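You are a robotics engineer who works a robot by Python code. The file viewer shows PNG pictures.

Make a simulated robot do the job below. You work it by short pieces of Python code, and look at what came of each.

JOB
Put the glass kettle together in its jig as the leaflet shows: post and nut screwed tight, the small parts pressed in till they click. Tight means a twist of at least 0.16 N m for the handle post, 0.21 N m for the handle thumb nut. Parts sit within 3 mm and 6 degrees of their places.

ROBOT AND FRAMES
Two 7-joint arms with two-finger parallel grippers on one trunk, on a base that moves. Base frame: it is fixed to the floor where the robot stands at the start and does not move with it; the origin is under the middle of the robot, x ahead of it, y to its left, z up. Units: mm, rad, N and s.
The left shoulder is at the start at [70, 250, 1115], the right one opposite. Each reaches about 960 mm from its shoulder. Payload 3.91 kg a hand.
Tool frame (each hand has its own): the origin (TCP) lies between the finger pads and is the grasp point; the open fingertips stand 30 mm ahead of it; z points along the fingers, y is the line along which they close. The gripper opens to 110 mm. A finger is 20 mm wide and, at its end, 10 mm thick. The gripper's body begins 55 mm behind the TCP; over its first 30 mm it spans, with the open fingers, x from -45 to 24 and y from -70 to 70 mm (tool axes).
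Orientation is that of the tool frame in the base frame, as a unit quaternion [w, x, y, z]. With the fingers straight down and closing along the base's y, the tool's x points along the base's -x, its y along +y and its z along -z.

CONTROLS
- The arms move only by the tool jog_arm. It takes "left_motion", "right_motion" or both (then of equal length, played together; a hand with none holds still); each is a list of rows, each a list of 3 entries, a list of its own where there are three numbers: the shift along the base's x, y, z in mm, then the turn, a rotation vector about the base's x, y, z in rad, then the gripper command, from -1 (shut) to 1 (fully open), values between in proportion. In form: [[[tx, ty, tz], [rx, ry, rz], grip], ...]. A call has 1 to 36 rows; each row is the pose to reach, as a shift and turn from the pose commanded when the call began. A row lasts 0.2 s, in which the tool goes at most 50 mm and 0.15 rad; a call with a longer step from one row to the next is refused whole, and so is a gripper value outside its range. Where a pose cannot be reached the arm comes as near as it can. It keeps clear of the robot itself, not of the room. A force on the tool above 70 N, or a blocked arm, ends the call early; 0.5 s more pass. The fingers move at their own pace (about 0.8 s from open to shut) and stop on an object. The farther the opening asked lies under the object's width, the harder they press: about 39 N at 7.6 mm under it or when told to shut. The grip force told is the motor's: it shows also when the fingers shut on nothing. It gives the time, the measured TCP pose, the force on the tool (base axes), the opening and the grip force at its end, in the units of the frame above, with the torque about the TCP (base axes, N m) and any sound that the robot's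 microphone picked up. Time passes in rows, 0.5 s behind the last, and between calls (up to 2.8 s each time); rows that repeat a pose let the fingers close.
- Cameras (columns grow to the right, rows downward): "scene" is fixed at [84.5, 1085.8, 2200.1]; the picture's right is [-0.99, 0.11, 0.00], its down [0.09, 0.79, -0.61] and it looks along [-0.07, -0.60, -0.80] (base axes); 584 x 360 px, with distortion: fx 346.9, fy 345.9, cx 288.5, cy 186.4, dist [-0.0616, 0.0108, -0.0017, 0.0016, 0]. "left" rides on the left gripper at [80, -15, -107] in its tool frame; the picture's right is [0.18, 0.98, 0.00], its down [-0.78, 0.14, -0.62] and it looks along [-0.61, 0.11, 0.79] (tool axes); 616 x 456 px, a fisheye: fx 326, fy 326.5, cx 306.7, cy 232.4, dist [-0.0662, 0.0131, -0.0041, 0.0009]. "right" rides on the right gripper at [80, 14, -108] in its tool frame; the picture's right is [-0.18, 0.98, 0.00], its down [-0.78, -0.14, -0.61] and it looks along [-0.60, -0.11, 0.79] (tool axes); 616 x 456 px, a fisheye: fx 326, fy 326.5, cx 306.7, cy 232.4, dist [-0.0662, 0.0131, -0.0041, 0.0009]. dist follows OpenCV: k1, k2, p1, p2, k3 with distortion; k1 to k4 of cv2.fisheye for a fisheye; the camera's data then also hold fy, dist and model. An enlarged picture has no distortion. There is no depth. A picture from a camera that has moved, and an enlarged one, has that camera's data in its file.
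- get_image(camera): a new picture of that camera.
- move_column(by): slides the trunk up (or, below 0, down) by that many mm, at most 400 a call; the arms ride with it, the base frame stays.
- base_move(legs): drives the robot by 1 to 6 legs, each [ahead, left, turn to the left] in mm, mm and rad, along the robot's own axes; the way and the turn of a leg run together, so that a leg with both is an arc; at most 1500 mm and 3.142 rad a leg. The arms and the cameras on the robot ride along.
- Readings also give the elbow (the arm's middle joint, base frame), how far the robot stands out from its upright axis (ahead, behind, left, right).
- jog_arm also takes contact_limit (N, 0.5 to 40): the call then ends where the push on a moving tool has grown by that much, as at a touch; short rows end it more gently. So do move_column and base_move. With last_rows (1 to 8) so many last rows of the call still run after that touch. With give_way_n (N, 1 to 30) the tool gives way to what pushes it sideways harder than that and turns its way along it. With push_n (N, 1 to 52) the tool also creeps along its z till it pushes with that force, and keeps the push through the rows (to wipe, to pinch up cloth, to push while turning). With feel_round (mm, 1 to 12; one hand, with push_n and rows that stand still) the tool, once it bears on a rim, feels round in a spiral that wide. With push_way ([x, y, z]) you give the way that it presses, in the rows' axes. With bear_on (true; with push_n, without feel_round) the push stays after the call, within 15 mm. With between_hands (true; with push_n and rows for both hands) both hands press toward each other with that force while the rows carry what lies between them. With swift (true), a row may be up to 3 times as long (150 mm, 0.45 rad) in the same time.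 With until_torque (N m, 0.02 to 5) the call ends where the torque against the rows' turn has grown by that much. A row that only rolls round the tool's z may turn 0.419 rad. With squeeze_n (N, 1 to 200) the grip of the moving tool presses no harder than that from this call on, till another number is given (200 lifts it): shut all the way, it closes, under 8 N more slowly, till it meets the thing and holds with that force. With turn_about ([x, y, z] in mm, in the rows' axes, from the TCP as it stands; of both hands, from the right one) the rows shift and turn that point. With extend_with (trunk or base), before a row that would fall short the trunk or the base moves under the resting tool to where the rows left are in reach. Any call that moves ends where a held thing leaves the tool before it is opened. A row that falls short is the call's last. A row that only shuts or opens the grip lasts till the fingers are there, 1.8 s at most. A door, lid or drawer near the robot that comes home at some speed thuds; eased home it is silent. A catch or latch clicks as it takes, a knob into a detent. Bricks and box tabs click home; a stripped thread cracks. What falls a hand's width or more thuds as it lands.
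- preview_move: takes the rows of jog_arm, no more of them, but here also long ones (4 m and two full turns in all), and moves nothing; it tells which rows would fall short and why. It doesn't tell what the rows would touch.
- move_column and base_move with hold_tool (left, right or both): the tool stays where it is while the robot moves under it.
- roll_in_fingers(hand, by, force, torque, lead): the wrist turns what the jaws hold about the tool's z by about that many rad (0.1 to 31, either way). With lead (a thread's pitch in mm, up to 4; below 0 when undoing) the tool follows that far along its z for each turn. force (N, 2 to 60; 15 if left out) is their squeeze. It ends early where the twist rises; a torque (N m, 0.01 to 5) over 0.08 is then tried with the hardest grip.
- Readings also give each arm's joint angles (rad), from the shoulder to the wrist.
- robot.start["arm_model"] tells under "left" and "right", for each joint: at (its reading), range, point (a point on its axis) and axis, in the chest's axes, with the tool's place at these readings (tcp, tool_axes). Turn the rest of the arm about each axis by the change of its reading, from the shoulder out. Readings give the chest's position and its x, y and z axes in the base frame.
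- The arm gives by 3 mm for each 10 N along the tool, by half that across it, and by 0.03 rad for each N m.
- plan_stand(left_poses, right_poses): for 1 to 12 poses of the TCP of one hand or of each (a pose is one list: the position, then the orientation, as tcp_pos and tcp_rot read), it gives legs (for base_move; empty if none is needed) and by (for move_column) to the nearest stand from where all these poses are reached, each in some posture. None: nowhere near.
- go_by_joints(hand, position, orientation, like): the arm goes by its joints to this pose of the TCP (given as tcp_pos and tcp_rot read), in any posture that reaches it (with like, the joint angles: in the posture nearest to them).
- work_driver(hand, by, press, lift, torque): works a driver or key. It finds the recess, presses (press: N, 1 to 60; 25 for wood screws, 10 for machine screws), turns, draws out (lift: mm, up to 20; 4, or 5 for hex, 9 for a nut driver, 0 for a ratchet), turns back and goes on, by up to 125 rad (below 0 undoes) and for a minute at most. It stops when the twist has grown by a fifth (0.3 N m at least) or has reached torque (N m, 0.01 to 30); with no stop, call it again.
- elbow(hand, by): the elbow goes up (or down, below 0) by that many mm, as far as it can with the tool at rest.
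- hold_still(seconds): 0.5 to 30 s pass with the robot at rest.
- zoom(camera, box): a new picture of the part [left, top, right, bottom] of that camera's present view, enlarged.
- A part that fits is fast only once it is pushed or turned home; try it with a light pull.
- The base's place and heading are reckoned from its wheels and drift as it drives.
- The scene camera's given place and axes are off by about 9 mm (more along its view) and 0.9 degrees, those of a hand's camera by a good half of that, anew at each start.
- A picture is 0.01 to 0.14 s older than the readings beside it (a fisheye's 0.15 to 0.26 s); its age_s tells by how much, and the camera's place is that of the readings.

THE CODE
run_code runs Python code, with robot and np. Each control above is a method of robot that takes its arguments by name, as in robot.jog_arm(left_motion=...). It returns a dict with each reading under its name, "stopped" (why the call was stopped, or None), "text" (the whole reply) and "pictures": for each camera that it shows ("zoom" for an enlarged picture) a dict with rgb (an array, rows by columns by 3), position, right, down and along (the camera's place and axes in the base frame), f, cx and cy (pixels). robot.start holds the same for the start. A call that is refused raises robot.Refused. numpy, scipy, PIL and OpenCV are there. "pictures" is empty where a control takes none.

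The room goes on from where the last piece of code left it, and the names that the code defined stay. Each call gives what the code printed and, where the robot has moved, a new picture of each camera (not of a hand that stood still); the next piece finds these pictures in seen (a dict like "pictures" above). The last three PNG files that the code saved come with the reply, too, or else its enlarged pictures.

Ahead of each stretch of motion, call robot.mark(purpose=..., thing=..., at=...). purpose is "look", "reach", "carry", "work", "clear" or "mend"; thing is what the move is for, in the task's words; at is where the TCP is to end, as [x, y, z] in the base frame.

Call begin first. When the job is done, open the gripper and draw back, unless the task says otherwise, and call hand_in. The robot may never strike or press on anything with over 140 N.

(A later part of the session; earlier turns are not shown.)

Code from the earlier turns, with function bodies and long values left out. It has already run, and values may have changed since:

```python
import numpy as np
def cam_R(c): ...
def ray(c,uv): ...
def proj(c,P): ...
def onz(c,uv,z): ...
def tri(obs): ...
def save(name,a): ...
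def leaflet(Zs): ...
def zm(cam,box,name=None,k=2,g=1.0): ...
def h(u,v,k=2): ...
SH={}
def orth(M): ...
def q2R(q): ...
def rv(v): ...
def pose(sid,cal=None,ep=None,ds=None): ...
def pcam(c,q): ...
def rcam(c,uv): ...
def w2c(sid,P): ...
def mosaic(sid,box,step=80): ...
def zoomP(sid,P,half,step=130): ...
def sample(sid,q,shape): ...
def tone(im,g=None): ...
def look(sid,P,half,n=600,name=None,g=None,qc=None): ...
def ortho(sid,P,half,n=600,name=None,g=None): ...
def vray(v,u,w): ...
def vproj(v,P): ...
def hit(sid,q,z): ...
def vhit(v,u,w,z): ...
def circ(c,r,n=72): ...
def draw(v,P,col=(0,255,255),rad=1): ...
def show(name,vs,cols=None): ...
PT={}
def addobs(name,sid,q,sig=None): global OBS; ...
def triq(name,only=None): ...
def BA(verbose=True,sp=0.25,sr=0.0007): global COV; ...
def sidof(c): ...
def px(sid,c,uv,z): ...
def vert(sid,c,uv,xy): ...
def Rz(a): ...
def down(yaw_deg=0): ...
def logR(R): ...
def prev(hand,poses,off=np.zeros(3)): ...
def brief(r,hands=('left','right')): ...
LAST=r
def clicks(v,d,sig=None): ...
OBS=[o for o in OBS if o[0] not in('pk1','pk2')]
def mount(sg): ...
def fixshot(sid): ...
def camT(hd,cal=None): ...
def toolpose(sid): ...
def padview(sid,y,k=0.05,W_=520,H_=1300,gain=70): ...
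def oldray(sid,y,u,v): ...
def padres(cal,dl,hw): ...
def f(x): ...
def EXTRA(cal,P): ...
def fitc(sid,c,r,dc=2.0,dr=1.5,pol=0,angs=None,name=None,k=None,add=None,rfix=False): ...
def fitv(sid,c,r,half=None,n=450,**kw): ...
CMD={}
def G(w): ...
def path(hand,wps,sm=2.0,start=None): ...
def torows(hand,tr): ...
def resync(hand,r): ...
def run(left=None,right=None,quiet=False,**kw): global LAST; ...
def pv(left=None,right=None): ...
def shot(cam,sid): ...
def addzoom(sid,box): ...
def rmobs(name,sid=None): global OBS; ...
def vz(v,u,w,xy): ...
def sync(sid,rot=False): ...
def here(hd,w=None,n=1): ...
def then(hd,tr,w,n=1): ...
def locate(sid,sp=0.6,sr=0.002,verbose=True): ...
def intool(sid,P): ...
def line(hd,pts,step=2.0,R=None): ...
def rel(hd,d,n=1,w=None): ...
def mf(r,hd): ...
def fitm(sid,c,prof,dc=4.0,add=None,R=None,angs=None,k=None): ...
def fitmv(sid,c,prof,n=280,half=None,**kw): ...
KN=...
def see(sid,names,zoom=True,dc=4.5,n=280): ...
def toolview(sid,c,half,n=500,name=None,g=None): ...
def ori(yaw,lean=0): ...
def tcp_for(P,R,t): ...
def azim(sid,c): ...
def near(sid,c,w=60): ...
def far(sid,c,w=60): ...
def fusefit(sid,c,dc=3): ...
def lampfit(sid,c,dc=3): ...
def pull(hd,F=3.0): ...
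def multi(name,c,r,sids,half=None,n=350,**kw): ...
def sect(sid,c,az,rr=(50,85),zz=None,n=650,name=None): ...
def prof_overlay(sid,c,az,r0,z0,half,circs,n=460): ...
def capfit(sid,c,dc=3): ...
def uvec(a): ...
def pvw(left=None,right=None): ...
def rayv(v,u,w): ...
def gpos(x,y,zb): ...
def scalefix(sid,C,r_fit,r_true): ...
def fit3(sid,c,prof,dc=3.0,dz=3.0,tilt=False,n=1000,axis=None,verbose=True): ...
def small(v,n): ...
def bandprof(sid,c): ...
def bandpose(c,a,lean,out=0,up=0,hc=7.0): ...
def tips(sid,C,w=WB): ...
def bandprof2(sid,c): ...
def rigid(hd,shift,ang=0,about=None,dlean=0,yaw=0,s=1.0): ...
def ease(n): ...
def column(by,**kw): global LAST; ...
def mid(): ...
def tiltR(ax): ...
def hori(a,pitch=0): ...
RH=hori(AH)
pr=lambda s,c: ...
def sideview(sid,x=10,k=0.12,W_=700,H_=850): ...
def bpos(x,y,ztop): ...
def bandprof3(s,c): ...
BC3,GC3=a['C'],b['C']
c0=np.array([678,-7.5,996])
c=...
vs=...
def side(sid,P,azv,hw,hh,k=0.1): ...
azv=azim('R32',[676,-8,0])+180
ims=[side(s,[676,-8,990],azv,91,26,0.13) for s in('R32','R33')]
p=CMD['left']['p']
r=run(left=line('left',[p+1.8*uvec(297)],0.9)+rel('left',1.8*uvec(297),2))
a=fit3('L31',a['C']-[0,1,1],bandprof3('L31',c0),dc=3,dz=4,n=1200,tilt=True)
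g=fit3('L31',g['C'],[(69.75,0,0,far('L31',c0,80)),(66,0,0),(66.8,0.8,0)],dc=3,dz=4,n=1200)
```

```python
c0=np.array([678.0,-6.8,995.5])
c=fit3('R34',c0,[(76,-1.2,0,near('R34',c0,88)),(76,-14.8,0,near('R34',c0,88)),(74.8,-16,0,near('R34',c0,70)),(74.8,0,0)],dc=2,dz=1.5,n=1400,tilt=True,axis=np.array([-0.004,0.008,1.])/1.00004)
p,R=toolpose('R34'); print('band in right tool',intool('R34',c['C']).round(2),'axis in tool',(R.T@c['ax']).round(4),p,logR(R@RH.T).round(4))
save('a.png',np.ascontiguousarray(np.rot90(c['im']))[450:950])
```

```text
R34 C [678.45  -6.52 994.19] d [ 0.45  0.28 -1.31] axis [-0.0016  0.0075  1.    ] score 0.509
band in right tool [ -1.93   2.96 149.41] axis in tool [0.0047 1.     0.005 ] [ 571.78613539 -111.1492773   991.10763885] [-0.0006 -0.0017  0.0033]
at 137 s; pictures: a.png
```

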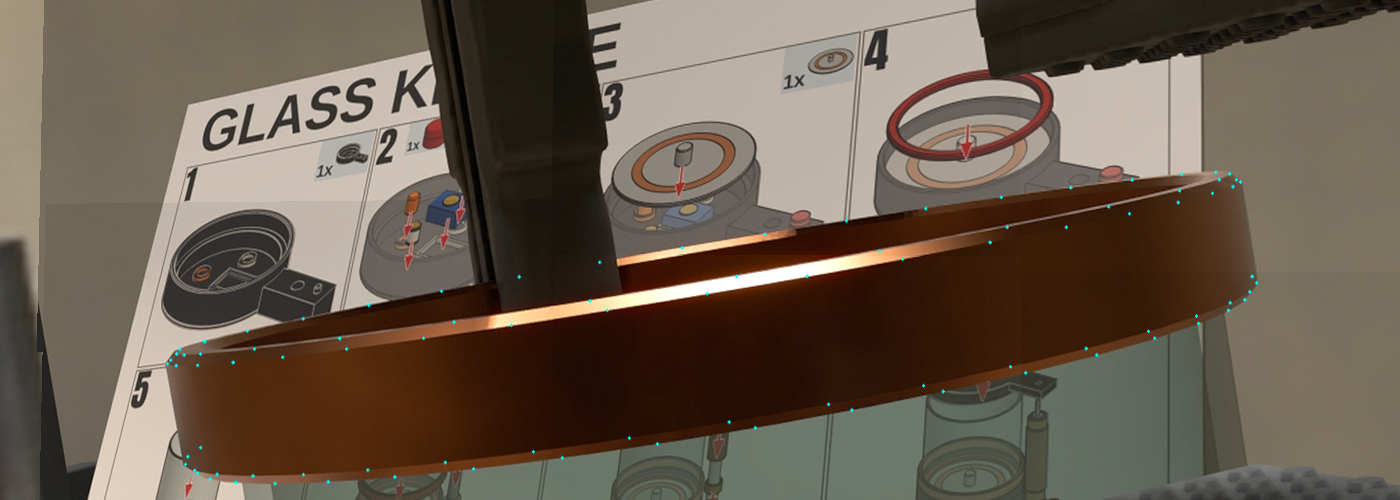

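```python
CMD['right']['p']=p.copy(); Rt=R.copy()
robot.mark(purpose='mend',thing='copper band: take it over by its top and bottom faces',at=(p+R@np.array([-1.9,-4.7,47.6])).round(0).tolist())
t=p+R@np.array([-1.9,-4.7,43.5])
r=run(right=path('right',[(t,None,28,12)]),contact_limit=3); print(r['right_joint angles'])
shot('right','R35'); mosaic('R35',[230,0,390,270],70)
p,R=toolpose('R35'); c0=p+R@np.array([0,7.7,105.9])
def sideprof(s,c): return [(76,-1.2,0,near(s,c,80)),(76,-14.8,0,near(s,c,80)),(74.8,-16,0,near(s,c,60)),(74.8,0,0)]
c=fit3('R35',c0,sideprof('R35',c0),dc=2.5,dz=2.5,n=1400,tilt=True,axis=c['ax']/np.linalg.norm(c['ax']))
print('band in right tool',intool('R35',c['C']).round(2),'axis in tool',(R.T@c['ax']).round(4))
save('a.png',np.ascontiguousarray(np.rot90(c['im']))[400:1000])
```

```text
right rows 6 meas-cmd [ 0.6  0.1 -1.4] [ 0.0013 -0.0005  0.0018]
t=139.2 stopped=None
 right p=[604.4 -81.5 985. ] F=[ 0.4 -0.9 -0.3] M=[-0.02  0.    0.03] w=28.2 gf=0.1
  >> right joints allow a turn about the tool's z of: [3.665, -1.571]
[-0.202, 0.572, -0.532, 2.225, -2.475, 0.157, -1.868]
R35 C [678.14  -6.34 993.77] d [-0.88 -0.31  1.3 ] axis [-0.0049  0.0061  1.    ] score 0.531
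band in right tool [  0.42   9.   105.06] axis in tool [0.0103 1.     0.0008]
at 139 s; pictures: scene, right, a.png
```

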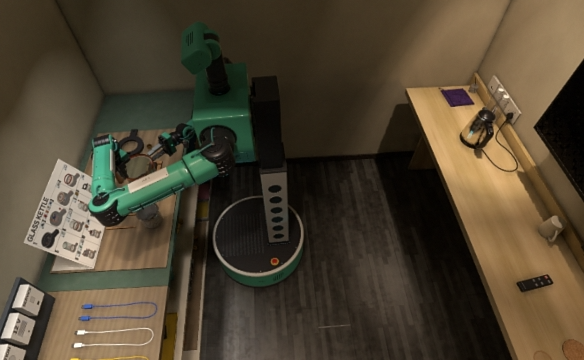

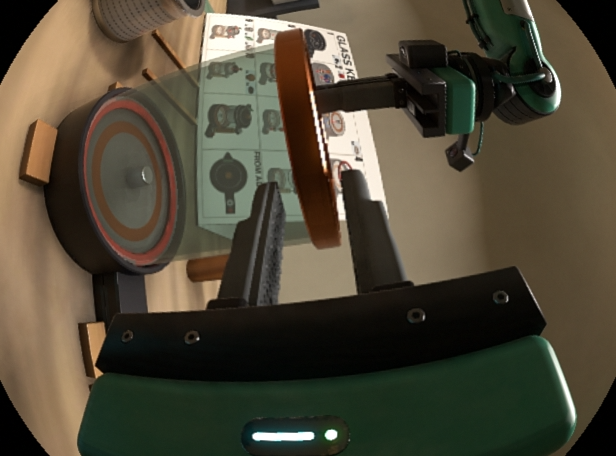

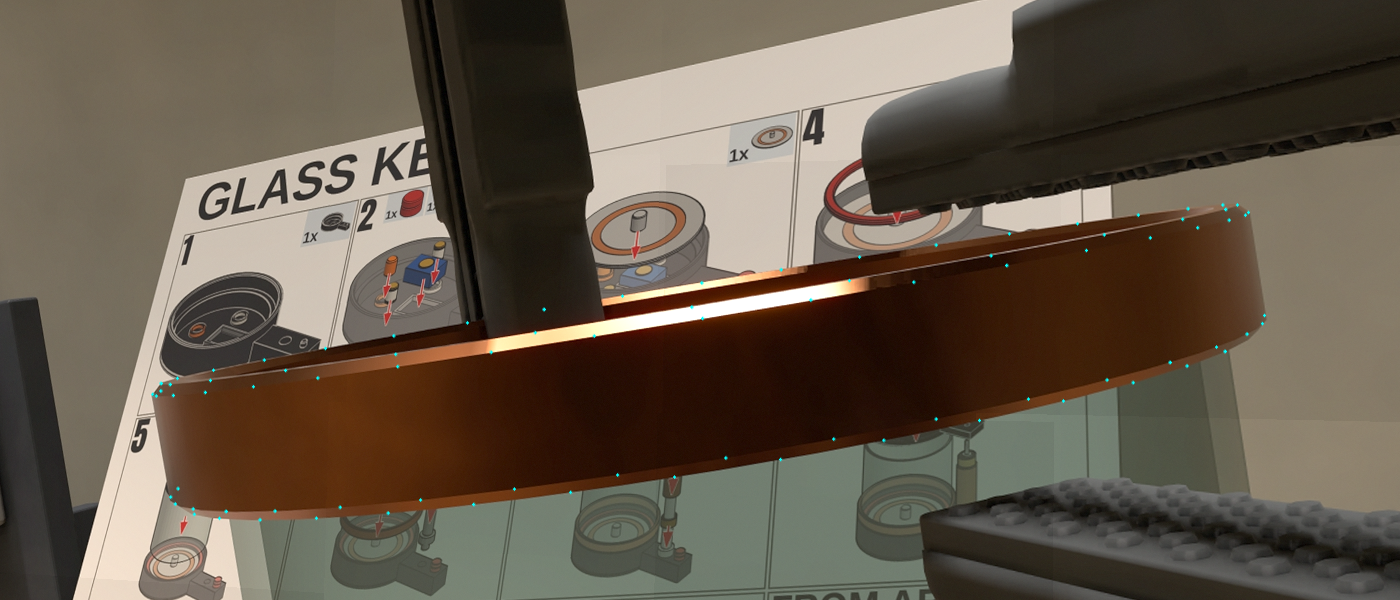

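```python
CMD['right']['p']=p.copy()
t=p+R@np.array([0.3,1.0,3.1])
r=run(right=line('right',[t],1.1),contact_limit=2.5)
shot('right','R36'); mosaic('R36',[230,0,390,270],90)
p,R=toolpose('R36'); c0=p+R@np.array([0.1,8,102])
c=fit3('R36',c0,sideprof('R36',c0),dc=2.0,dz=2.0,n=1400,tilt=True,axis=c['ax']/np.linalg.norm(c['ax']))
hb=intool('R36',c['C']); print('band in right tool',hb.round(2))
if 100.5<hb[2]<102.8 and abs(hb[1]-8)<1.6:
    r=run(right=here('right',0)); brief(r,('left',))
```

```text
right rows 3 meas-cmd [0.5 0.5 1.3] [ 0.0013 -0.0005  0.0018]
t=140.8 stopped=None
 right p=[607.  -78.4 987.1] F=[-0.3 -1.8  0.3] M=[-0.04  0.04 -0.02] w=28.2 gf=0.1
  >> right joints allow a turn about the tool's z of: [3.491, -1.571]
R36 C [677.86  -6.78 993.54] d [-0.24 -0.21 -0.86] axis [-0.007   0.0058  1.    ] score 0.526
band in right tool [  0.12   7.14 101.68]
right rows 1 meas-cmd [0.3 0.2 1.5] [ 0.0011  0.0026 -0.0014]
t=141.3 stopped=None
 right p=[606.8 -78.7 987.3] F=[-1.2 -1.   0.3] M=[-0.07 -0.03 -0.02] w=15.5 gf=38.9
  >> right joints allow a turn about the tool's z of: [3.491, -1.571]
t=141.3 stopped=None
 left p=[ 723.2   48.3 1014.8] F=[ 0.5 -0.5 -1.1] M=[0.04 0.04 0.04] w=3.2 gf=38.8
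  >> right joints allow a turn about the tool's z of: [3.491, -1.571]
at 141 s; pictures: scene, right, 887_zoom.png, 888_zoom.png, 889_zoom.png
```

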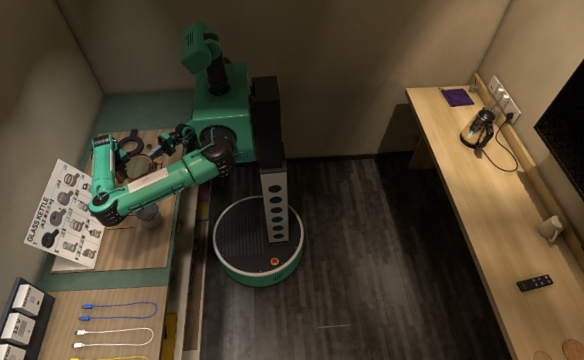

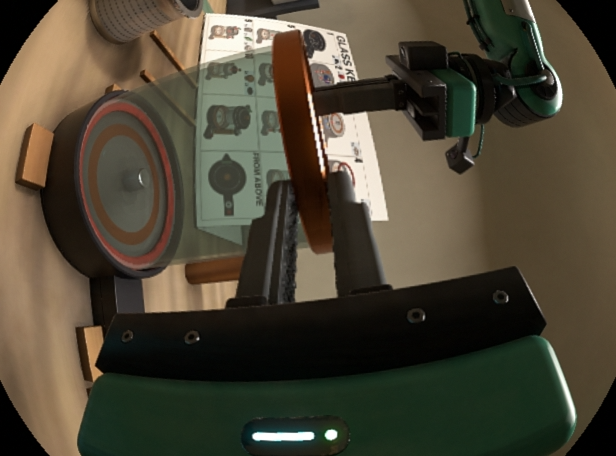

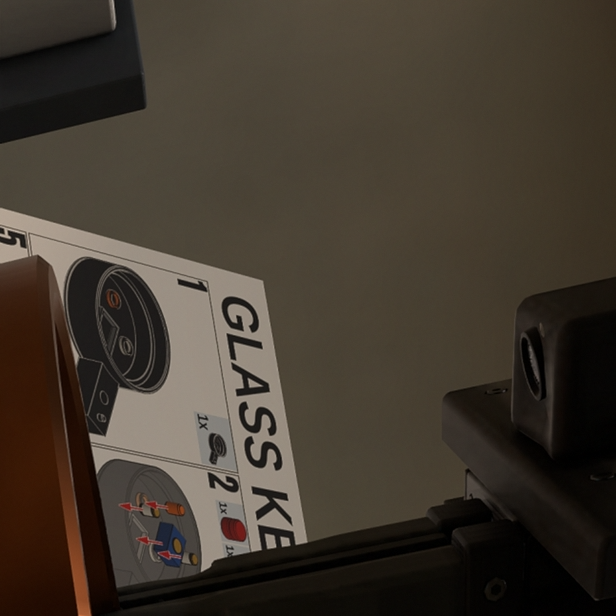

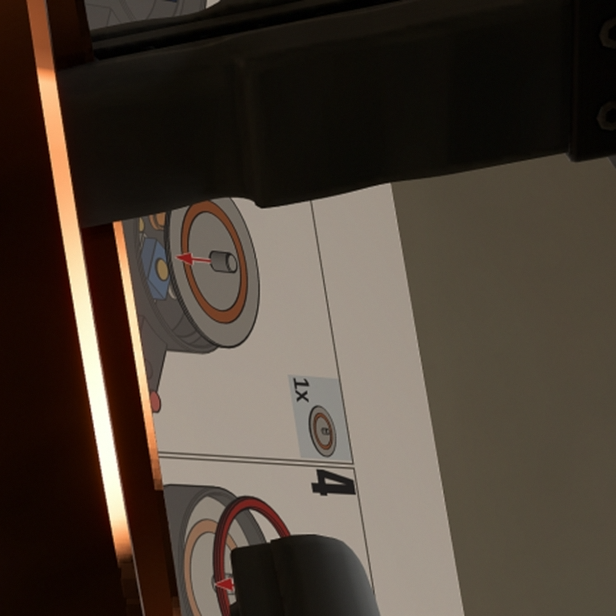

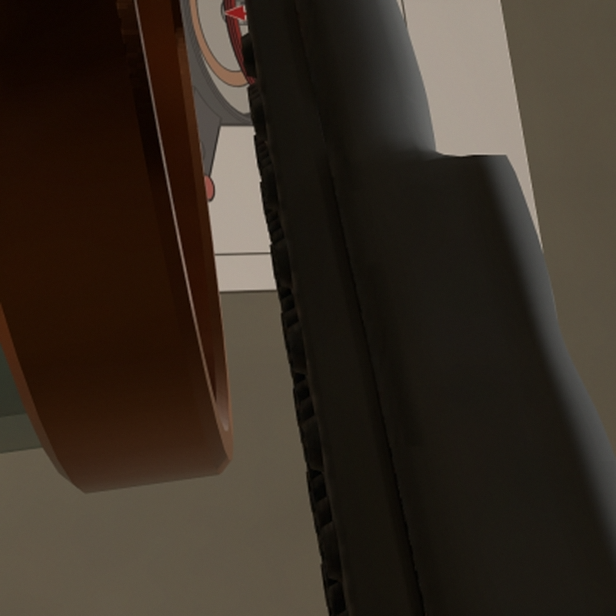

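```python
import inspect
print(LAST['text'])
shot('scene','S8'); shot('left','L32'); shot('right','R37')
from PIL import Image
a=SH['S8'].keys(); print(a)
show('a1',[look('S8',[700,-60,880],330,700),look('R37',[640,-45,960],130,700)])
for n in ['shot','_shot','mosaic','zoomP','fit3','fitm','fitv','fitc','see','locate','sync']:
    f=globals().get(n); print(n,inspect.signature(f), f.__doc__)
```

```text
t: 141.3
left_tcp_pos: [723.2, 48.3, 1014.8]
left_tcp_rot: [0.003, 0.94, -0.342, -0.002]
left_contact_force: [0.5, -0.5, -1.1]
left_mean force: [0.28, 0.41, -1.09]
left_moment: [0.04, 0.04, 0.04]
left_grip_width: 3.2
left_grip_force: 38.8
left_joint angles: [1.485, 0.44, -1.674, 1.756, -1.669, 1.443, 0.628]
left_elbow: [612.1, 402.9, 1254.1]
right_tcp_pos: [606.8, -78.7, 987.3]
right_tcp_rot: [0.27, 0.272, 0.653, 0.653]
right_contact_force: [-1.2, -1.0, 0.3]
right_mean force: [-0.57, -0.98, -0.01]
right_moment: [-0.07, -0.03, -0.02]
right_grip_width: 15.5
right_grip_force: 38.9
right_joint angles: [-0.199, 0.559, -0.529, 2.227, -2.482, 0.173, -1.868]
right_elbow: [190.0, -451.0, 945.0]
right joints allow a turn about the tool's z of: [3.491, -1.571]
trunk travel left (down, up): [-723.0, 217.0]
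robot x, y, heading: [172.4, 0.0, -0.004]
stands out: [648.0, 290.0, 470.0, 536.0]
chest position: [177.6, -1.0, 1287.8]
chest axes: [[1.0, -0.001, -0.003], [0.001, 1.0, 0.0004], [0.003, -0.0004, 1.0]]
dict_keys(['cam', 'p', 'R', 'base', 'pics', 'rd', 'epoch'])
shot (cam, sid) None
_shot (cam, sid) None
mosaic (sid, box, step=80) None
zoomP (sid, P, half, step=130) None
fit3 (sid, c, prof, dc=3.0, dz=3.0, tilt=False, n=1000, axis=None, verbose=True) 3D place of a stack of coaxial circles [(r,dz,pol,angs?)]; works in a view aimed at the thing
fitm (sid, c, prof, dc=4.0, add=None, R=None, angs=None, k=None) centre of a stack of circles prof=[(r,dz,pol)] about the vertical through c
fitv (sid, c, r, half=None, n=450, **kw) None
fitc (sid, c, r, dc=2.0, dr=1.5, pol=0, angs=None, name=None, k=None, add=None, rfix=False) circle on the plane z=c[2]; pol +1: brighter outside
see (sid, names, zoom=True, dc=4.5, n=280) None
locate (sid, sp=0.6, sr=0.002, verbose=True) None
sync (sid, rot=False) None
at 141 s; pictures: a1.png
```

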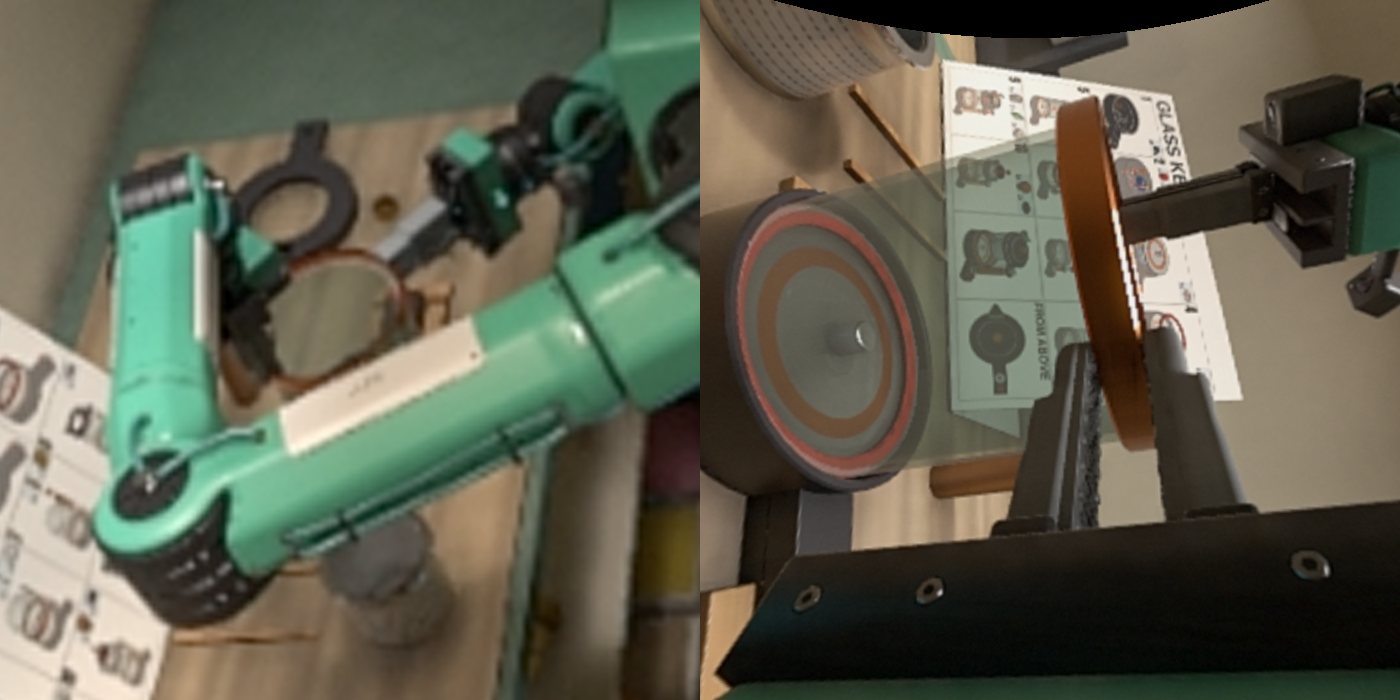

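```python
robot.mark(purpose="clear",thing="copper band",at=[724,48,1040])
p0=CMD['left']['p'].copy()
rows=here('left',14)
st=dict(p=p0,R=CMD['left']['R'],g=G(14))
rows2=path('left',[(p0+[0,0,30],None,14,15),([831.5,-146.5,1175],ori(90),36,45)],start=st)
ok=pv(left=rows+rows2)
if ok:
    r=run(left=rows)
    robot.mark(purpose="reach",thing="handle post",at=[831.5,-146.5,1175])
    r=run(left=rows2); brief(r); print(r['left_joint angles'],r['left_elbow'])
    shot('right','R38'); shot('left','L33')
    show('a2',[look('R38',[640,-45,960],130,700),look('L33',[760,-110,900],200,700)])
```

```text
preview 12 rows: every row is in reach
left rows 1 meas-cmd [-0.7 -0.3  0.1] [-0.0036  0.0077  0.0002]
t=141.9 stopped=None
 left p=[ 723.3   47.8 1015.1] F=[-0.6  0.2 -0.1] M=[ 0.04  0.01 -0.01] w=14.1 gf=0.0
  >> left joints allow a turn about the tool's z of: [3.491, -2.443]
left rows 11 meas-cmd [-1.7 -0.4  1.4] [0.0014 0.0042 0.0028]
t=144.6 stopped=None
 left p=[ 829.8 -146.9 1176.4] F=[ 1.1 -0.6 -0.2] M=[ 0.02  0.01 -0.03] w=36.0 gf=0.0
  >> left joints allow a turn about the tool's z of: [2.443, -3.491]
t=144.6 stopped=None
 left p=[ 829.8 -146.9 1176.4] F=[ 1.1 -0.6 -0.2] M=[ 0.02  0.01 -0.03] w=36.0 gf=0.0
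 right p=[606.8 -79.  987.3] F=[-0.2 -1.2 -0.8] M=[-0.09  0.07  0.  ] w=15.4 gf=38.4
  >> left joints allow a turn about the tool's z of: [2.443, -3.491]
[1.686, -0.154, -1.527, 0.911, -1.496, 1.665, -0.496] [633.2, 168.3, 1333.9]
at 145 s; pictures: scene, left, a2.png
```

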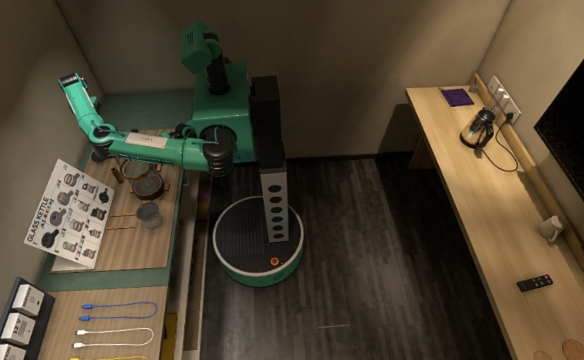

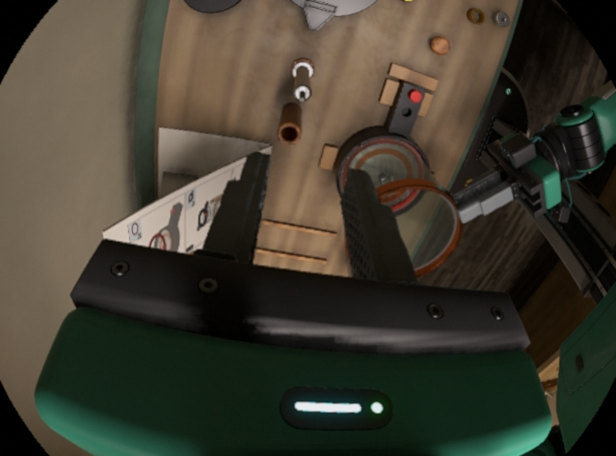

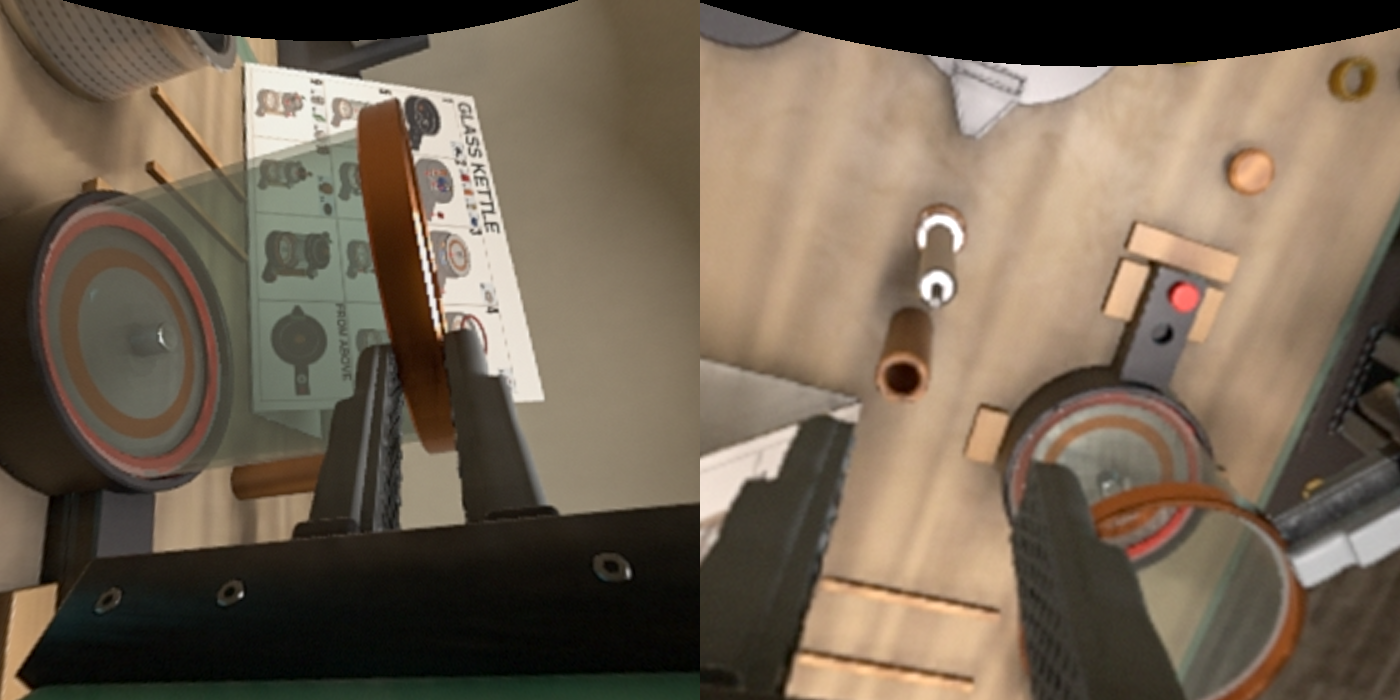

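```python
robot.mark(purpose="carry",thing="copper band",at=[606.5,-79,873])
r=column(-112,contact_limit=4)
print(r['right_joint angles'],r['right_elbow'],r['chest position'])
shot('right','R39'); shot('left','L34')
show('a3',[look('R39',[640,-45,870],110,700),look('L34',[720,-80,880],160,700)])
```

```text
t=152.1 stopped=None
 left p=[ 829.7 -148.1 1063.8] F=[ 0.4  0.6 -0.7] M=[-0.01 -0.01  0.02] w=36.0 gf=0.0
 right p=[606.2 -78.2 874.9] F=[-1.2 -0.7 -0.7] M=[-0.04  0.08 -0.01] w=15.4 gf=39.1
[-611.0, 329.0]
[-0.199, 0.557, -0.532, 2.225, -2.485, 0.173, -1.868] [194.1, -454.4, 833.7] [178.0, -3.0, 1175.8]
at 152 s; pictures: scene, right, left, a3.png
```

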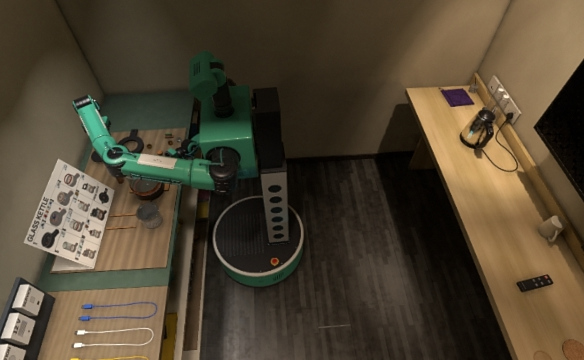

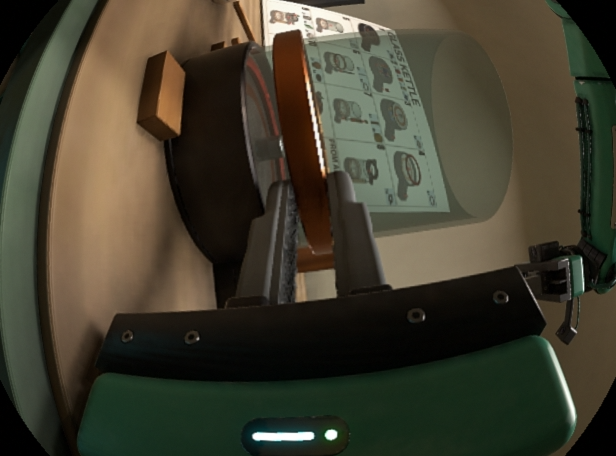

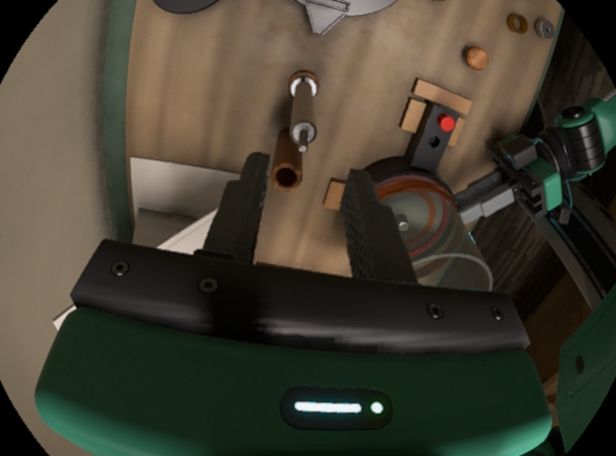

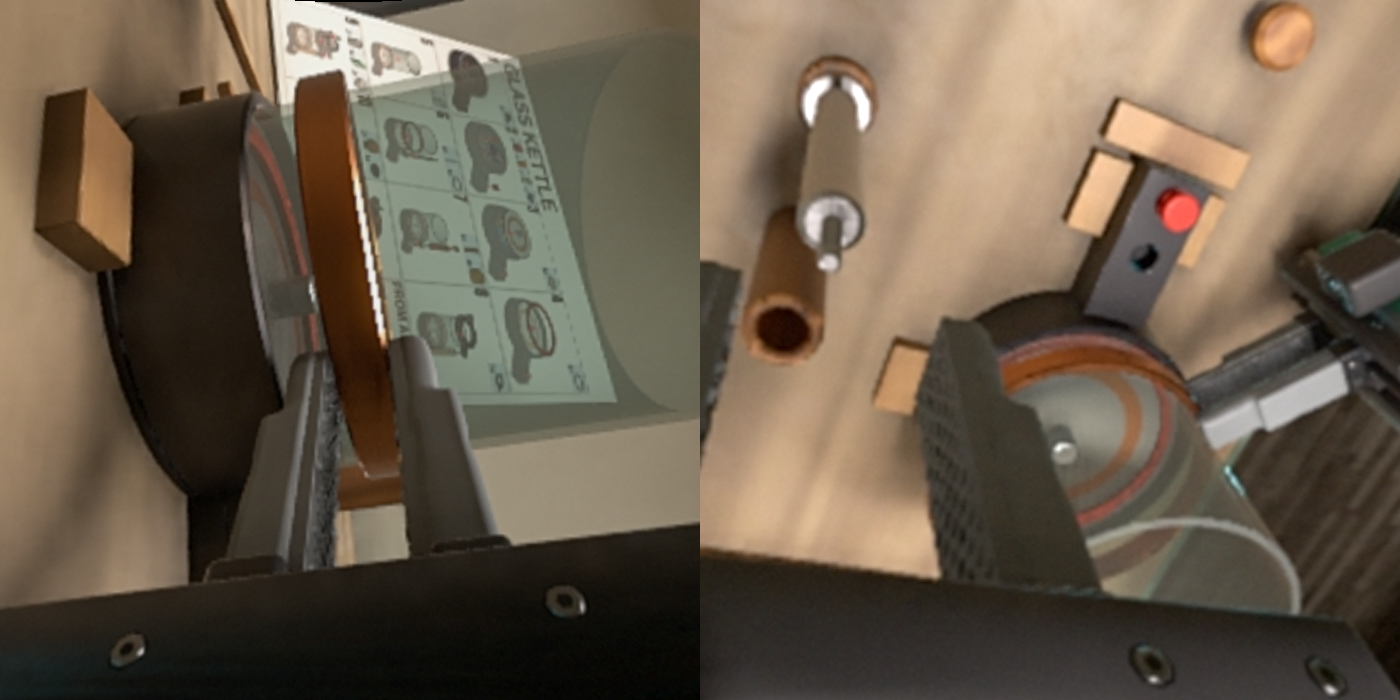

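```python
robot.mark(purpose="clear",thing="copper band",at=[585,-100,880])
p0=CMD['right']['p'].copy(); R0=CMD['right']['R']
u=uvec(225)
rows=[(p0+[0,0,-1.0],R0,G(19))]*2+[(p0+u*d+[0,0,dz],R0,G(19)) for d,dz in((2,-1),(4.5,-1),(8,-1),(14,0),(22,3),(30,7))]
if pv(right=rows):
    r=run(right=rows)
    shot('right','R40'); shot('left','L35')
    show('a4',[look('R40',[640,-45,865],100,700),look('L35',[680,-50,860],90,700)])
```

```text
preview 8 rows: every row is in reach
right rows 8 meas-cmd [0.3 0.9 2.6] [ 0.0013 -0.0005  0.0018]
t=154.2 stopped=None
 right p=[585.5 -99.2 883.4] F=[-0.5 -0.1 -0.2] M=[-0.02 -0.01  0.01] w=19.6 gf=0.1
  >> right joints allow a turn about the tool's z of: [4.189, -1.571]
at 154 s; pictures: scene, right, a4.png
```

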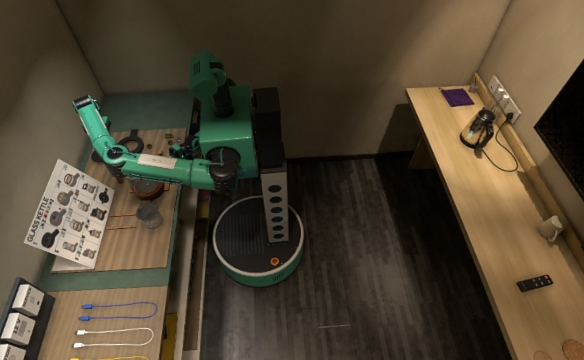

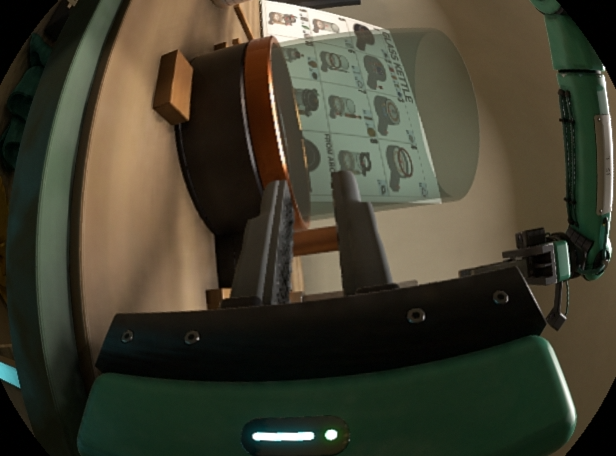

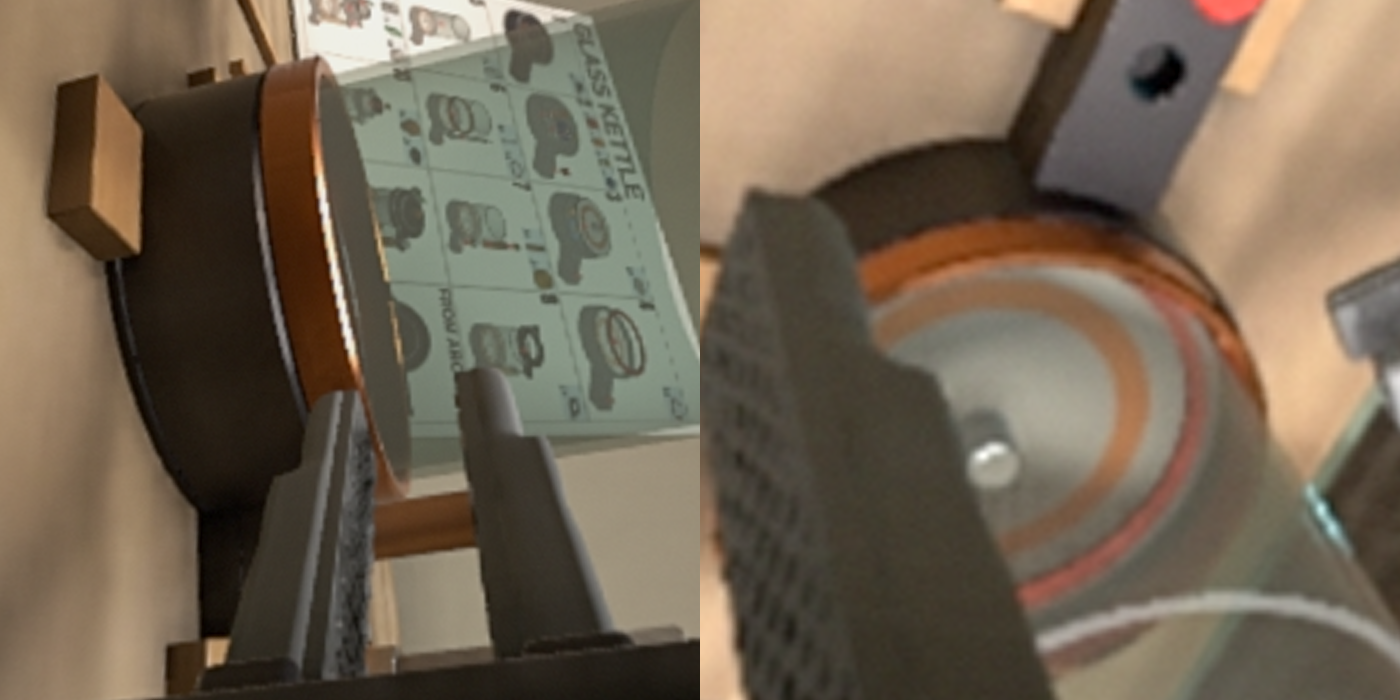

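```python
print({k:np.round(PT[k],1) for k in ['grip','stud','hole','knob','nut','ferA','ferB','lidstud','peg','rim']})
zoomP('L35',[831.5,-146.5,980],28); zoomP('L35',[831.5,-146.5,840],28); zoomP('L35',PT['hole'],20); zoomP('L35',PT['grip'],20); zoomP('L35',PT['knob'],20)
show('a5',[look('L35',[831.5,-146.5,982],22,460),look('L35',[831.5,-146.5,838],25,460),look('L35',PT['hole'],20,460)])
```

```text
{'grip': array([833.8, -75.9, 907. ]), 'stud': array([ 830.3, -145.4,  997.5]), 'hole': array([ 671.5, -121.1,  838.2]), 'knob': array([ 646.8, -238.4,  829.1]), 'nut': array([ 551.9, -330.9,  825.5]), 'ferA': array([ 597.9, -312.6,  824.4]), 'ferB': array([ 713.6, -301.4,  824.6]), 'lidstud': array([ 974.3, -267.1,  836.6]), 'peg': array([ 670.3, -151.1,  844.6]), 'rim': array([676.4,  -9.1, 851.5])}
at 154 s; pictures: a5.png
```

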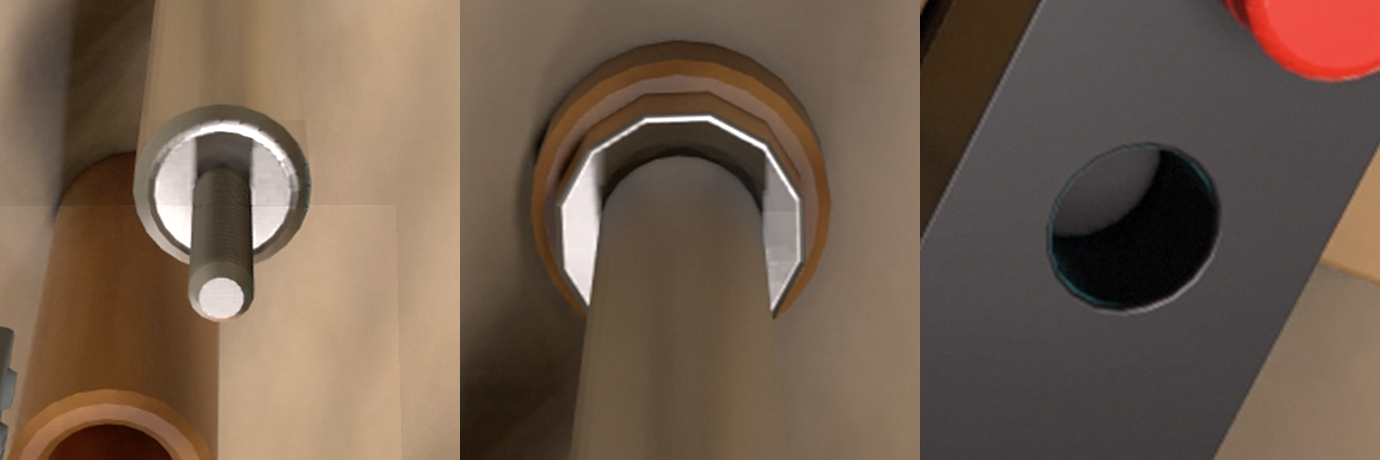

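```python
KN['knob']=[(15,0,0)]; KN['grip']=[(10.5,0,1)]
vs=see('L35',['hole','ferA','grip'],n=340)
locate('L35',sp=3)
v1=fitv('L35',[831.5,-146,996.5],1.9,half=8,n=340,dc=4,dr=0.5,pol=-1,add='stud')
print(triq('stud'))
v2=fitv('L35',[831.5,-146,972],6.6,half=14,n=340,dc=4,dr=1.0,pol=0)
v3=fitv('L35',[831.5,-146,840],13.8,half=22,n=340,dc=4,dr=1.5,pol=-1,angs=[(160,380)])
show('a6',vs+[v1,v2,v3],3)
print([ (o[0],o[1]) for o in OBS if o[0] in('stud','grip')])
```

```text
hole [ 1.42 -0.11  0.  ]  ferA [1.87 0.42 0.  ]  grip [2.31 0.94 0.  ]
L35 ds [-2.0114  0.0574 -0.9177 -0.0008  0.0006 -0.0002] {'hole': 0.64, 'ferA': 0.41, 'grip': 0.27} tool [ 828.06 -147.64 1063.39] tilt [0.0012 0.0044 0.0018]
L35 [ 830.12 -146.2   996.5 ] r 2.00
(array([ 830.56492126, -146.07408245,  996.80089019]), {'L1': 0.26, 'S0': 0.27, 'L35': 0.48})
L35 [ 830.22 -146.61  972.  ] r 6.70
L35 [ 830.32 -146.95  840.  ] r 12.94
[('grip', 'S1'), ('grip', 'R1'), ('grip', 'L1'), ('stud', 'L1'), ('stud', 'S0'), ('grip', 'L35'), ('stud', 'L35')]
at 154 s; pictures: a6.png
```

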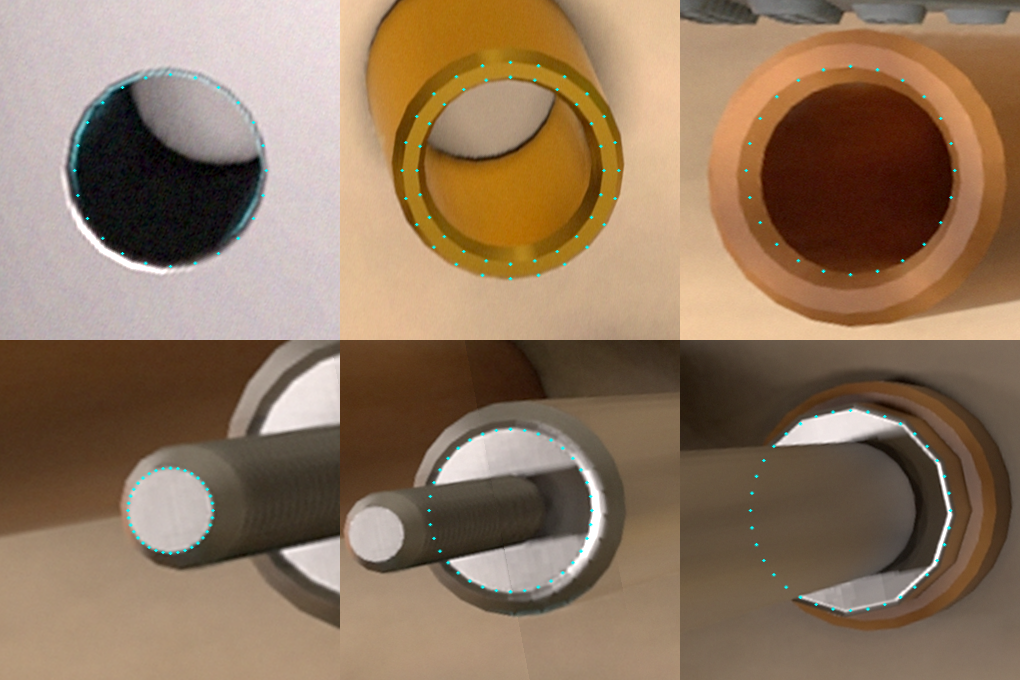

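```python
print(sync('L35'))
TG=np.array([0,0,22.])
for yaw in (-90,-100,-110):
    RF=ori(yaw,-50)
    print(yaw,RF[:,2].round(2),RF[:,0].round(2))
    ps=[tcp_for(P,RF,TG) for P in ([713.6,-301.4,880],[713.6,-301.4,825],[713.6,-301.4,900],[671.5,-121,1030],[671.5,-121,940],[671.5,-121,860])]
    rr=path('right',[(CMD['right']['p']+[0,-30,40],None,None,30),(ps[0],RF,44,42)])
    pv(right=rr)
    pvw(right=[(p,R) for p,R,g in rr[::2]]+[(p,RF) for p in ps])
```

```text
[-3.44 -1.14  0.39]
-90 [-0.    0.77 -0.64] [-0.    0.64  0.77]
preview 16 rows: every row is in reach
every row is in reach
-100 [ 0.13  0.75 -0.64] [0.11 0.63 0.77]
preview 16 rows: every row is in reach
every row is in reach
-110 [ 0.26  0.72 -0.64] [0.22 0.6  0.77]
preview 16 rows: every row is in reach
every row is in reach
at 154 s; pictures: scene
```

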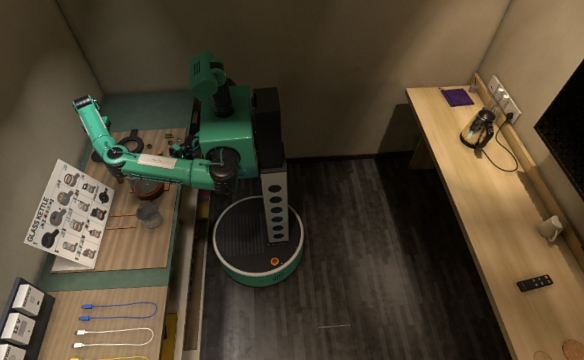

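```python
RF=ori(-90,-50)
robot.mark(purpose="reach",thing="handle post",at=[830.2,-146.3,977])
rr=path('right',[(CMD['right']['p']+[-5,-40,40],None,None,30),(tcp_for([713.6,-301.4,885],RF,TG),RF,44,42)])
ll=path('left',[([830.2,-146.3,1035],None,30,10),([830.2,-146.3,977],None,28,10)])
if pv(left=ll,right=rr):
    r=run(left=ll,right=rr); print(r['right_joint angles'],r['right_elbow'],r['left_joint angles'],r['left_elbow'],r['chest position'])
    shot('right','R41'); shot('left','L36')
    zoomP('L36',[830.2,-146.3,985],25)
    show('a7',[look('L36',[830.2,-146.3,975],35,700),look('R41',[700,-230,840],150,700)])
```

```text
preview 16 rows: every row is in reach
left rows 16 meas-cmd [1.5 1.3 1.3] [0.0028 0.0057 0.0014]
right rows 16 meas-cmd [-1.3 -0.   0.8] [ 0.0053  0.0025 -0.002 ]
t=157.7 stopped=None
 left p=[ 831.7 -145.   978.3] F=[ 0.3 -0.8  0. ] M=[0.02 0.01 0.02] w=27.9 gf=0.0
 right p=[ 712.3 -318.3  899.9] F=[ 0.2  0.  -1. ] M=[-0.02 -0.04  0.02] w=43.3 gf=0.0
  >> left joints allow a turn about the tool's z of: [2.443, -3.491] | right joints allow a turn about the tool's z of: [4.363, -1.745]
[0.464, 0.991, -0.459, 1.721, -1.258, 1.379, -1.215] [361.2, -581.3, 980.4] [1.578, -0.134, -1.6, 0.951, -1.548, 1.548, -0.482] [634.5, 176.5, 1179.9] [177.4, -3.3, 1177.9]
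at 158 s; pictures: scene, right, left, a7.png
```

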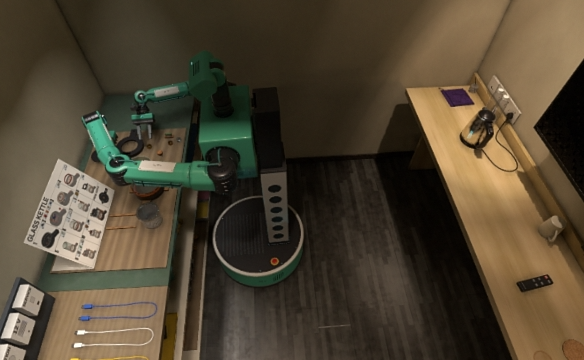

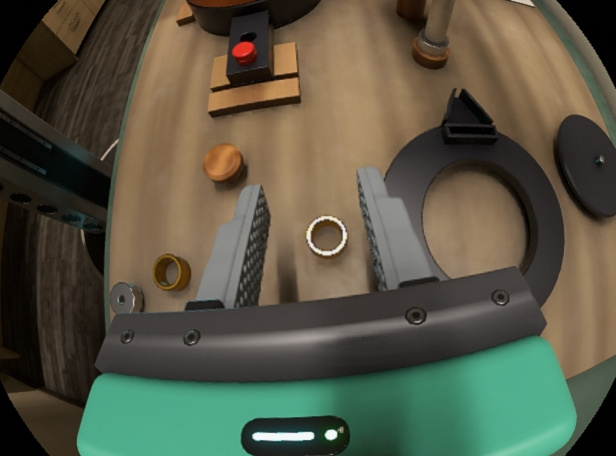

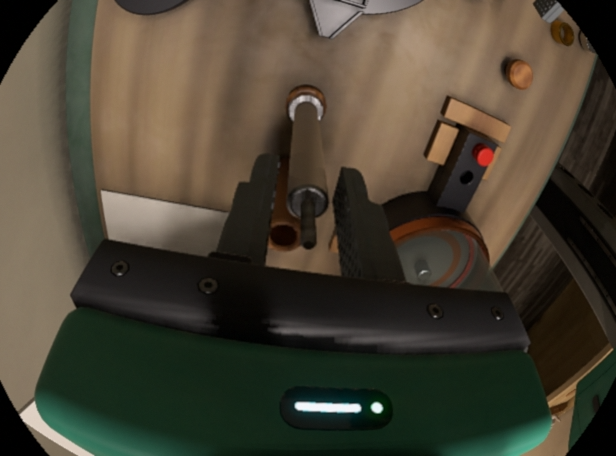

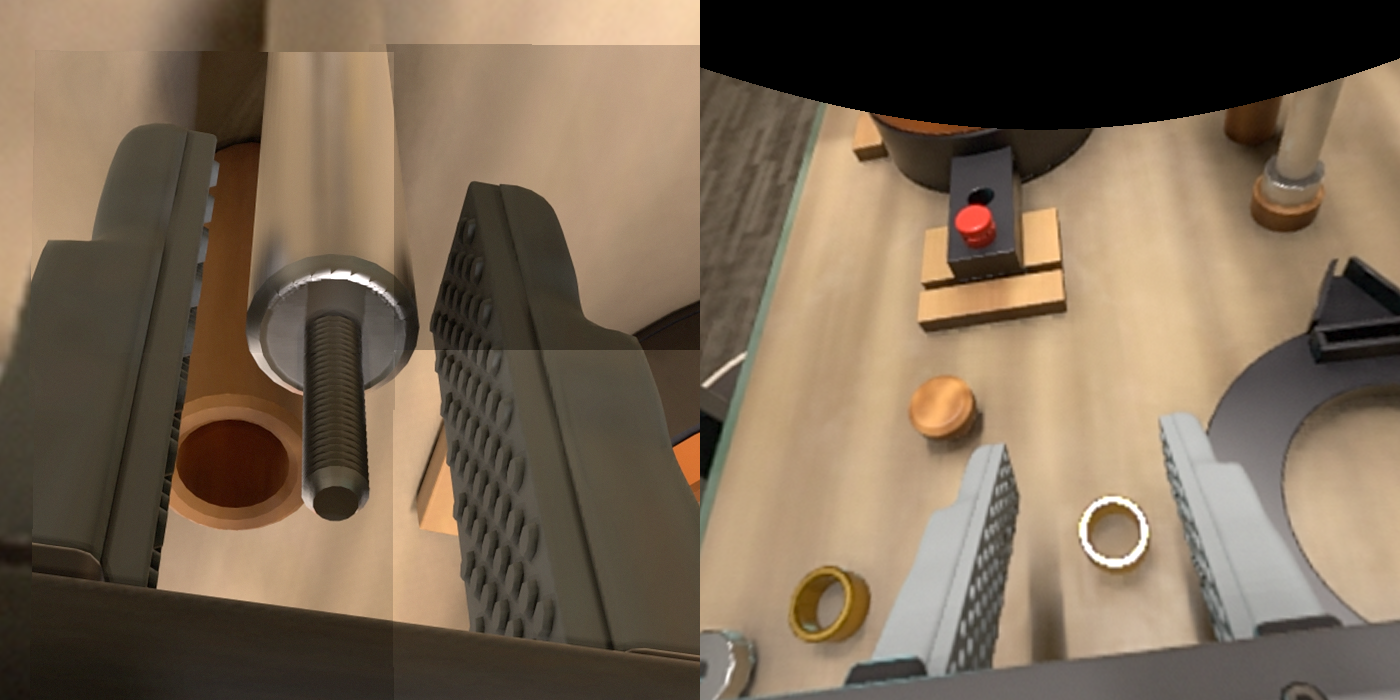

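```python
zoomP('L36',PT['hole'],20); zoomP('L36',[830.2,-146.3,838],25)
vs=see('L36',['hole','ferA'],n=340)
v0=fitmv('L36',PT['grip'],[(9.3,-1.3,1),(12.6,0,0)],n=340,add='grip')
locate('L36',sp=3)
v1=fitv('L36',[830.2,-146.2,996.5],2.0,half=8,n=340,dc=3,dr=0.4,pol=0,add='stud')
print(triq('stud'),triq('stud',['L35','L36']))
v2=fitv('L36',[830.2,-146,971],6.7,half=14,n=340,dc=3,dr=0.4,pol=0,add='shoulder')
_=fitv('L35',[830.2,-146,971],6.7,half=14,n=340,dc=3,dr=0.4,pol=0,add='shoulder')
print(triq('shoulder'))
v3=fitv('L36',[830.2,-146,837],13,half=22,n=340,dc=3,dr=1,pol=-1,angs=[(160,380)],add='pcol')
show('a6',vs+[v0,v1,v2,v3],3)
for v in(v1,v2,v3): print(intool('L36',v['C']).round(2))
zoomP('R41',[830.2,-146.3,830],30); zoomP('R41',[671,-125,835],30)
show('a8',[side('R41',[830.2,-146.3,830],azim('R41',[830.2,-146.3,830]),30,30),side('R41',[671.5,-121,830],azim('R41',[671.5,-121,830]),30,30)])
```

```text
hole [1.13 0.99 0.  ]  ferA [2.27 1.18 0.  ]
L36 ds [-1.0819 -1.047   0.056  -0.0014  0.0012 -0.0019] {'hole': 0.13, 'ferA': 0.17, 'grip': 0.04} tool [ 830.93 -145.91  978.15] tilt [-0.001   0.0036 -0.0001]
L36 [ 830.48 -145.59  996.5 ] r 1.97
(array([ 830.54435194, -146.01762961,  996.86703971]), {'L1': 0.24, 'S0': 0.26, 'L35': 0.51, 'L36': 0.09}) (array([ 830.45414998, -146.65612701,  997.69411581]), {'L35': 0.25, 'L36': 0.25})
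L36 [ 830.5  -146.19  971.  ] r 6.98
L35 [ 830.15 -146.24  971.  ] r 6.74
(array([ 830.31226516, -146.14327031,  970.85704365]), {'L36': 0.17, 'L35': 0.17})
L36 [ 830.79 -146.35  837.  ] r 13.04
[ -0.3    0.52 -18.34]
[0.27 0.41 7.16]
[  0.3   -0.36 141.15]
at 158 s; pictures: a6.png, a8.png
```

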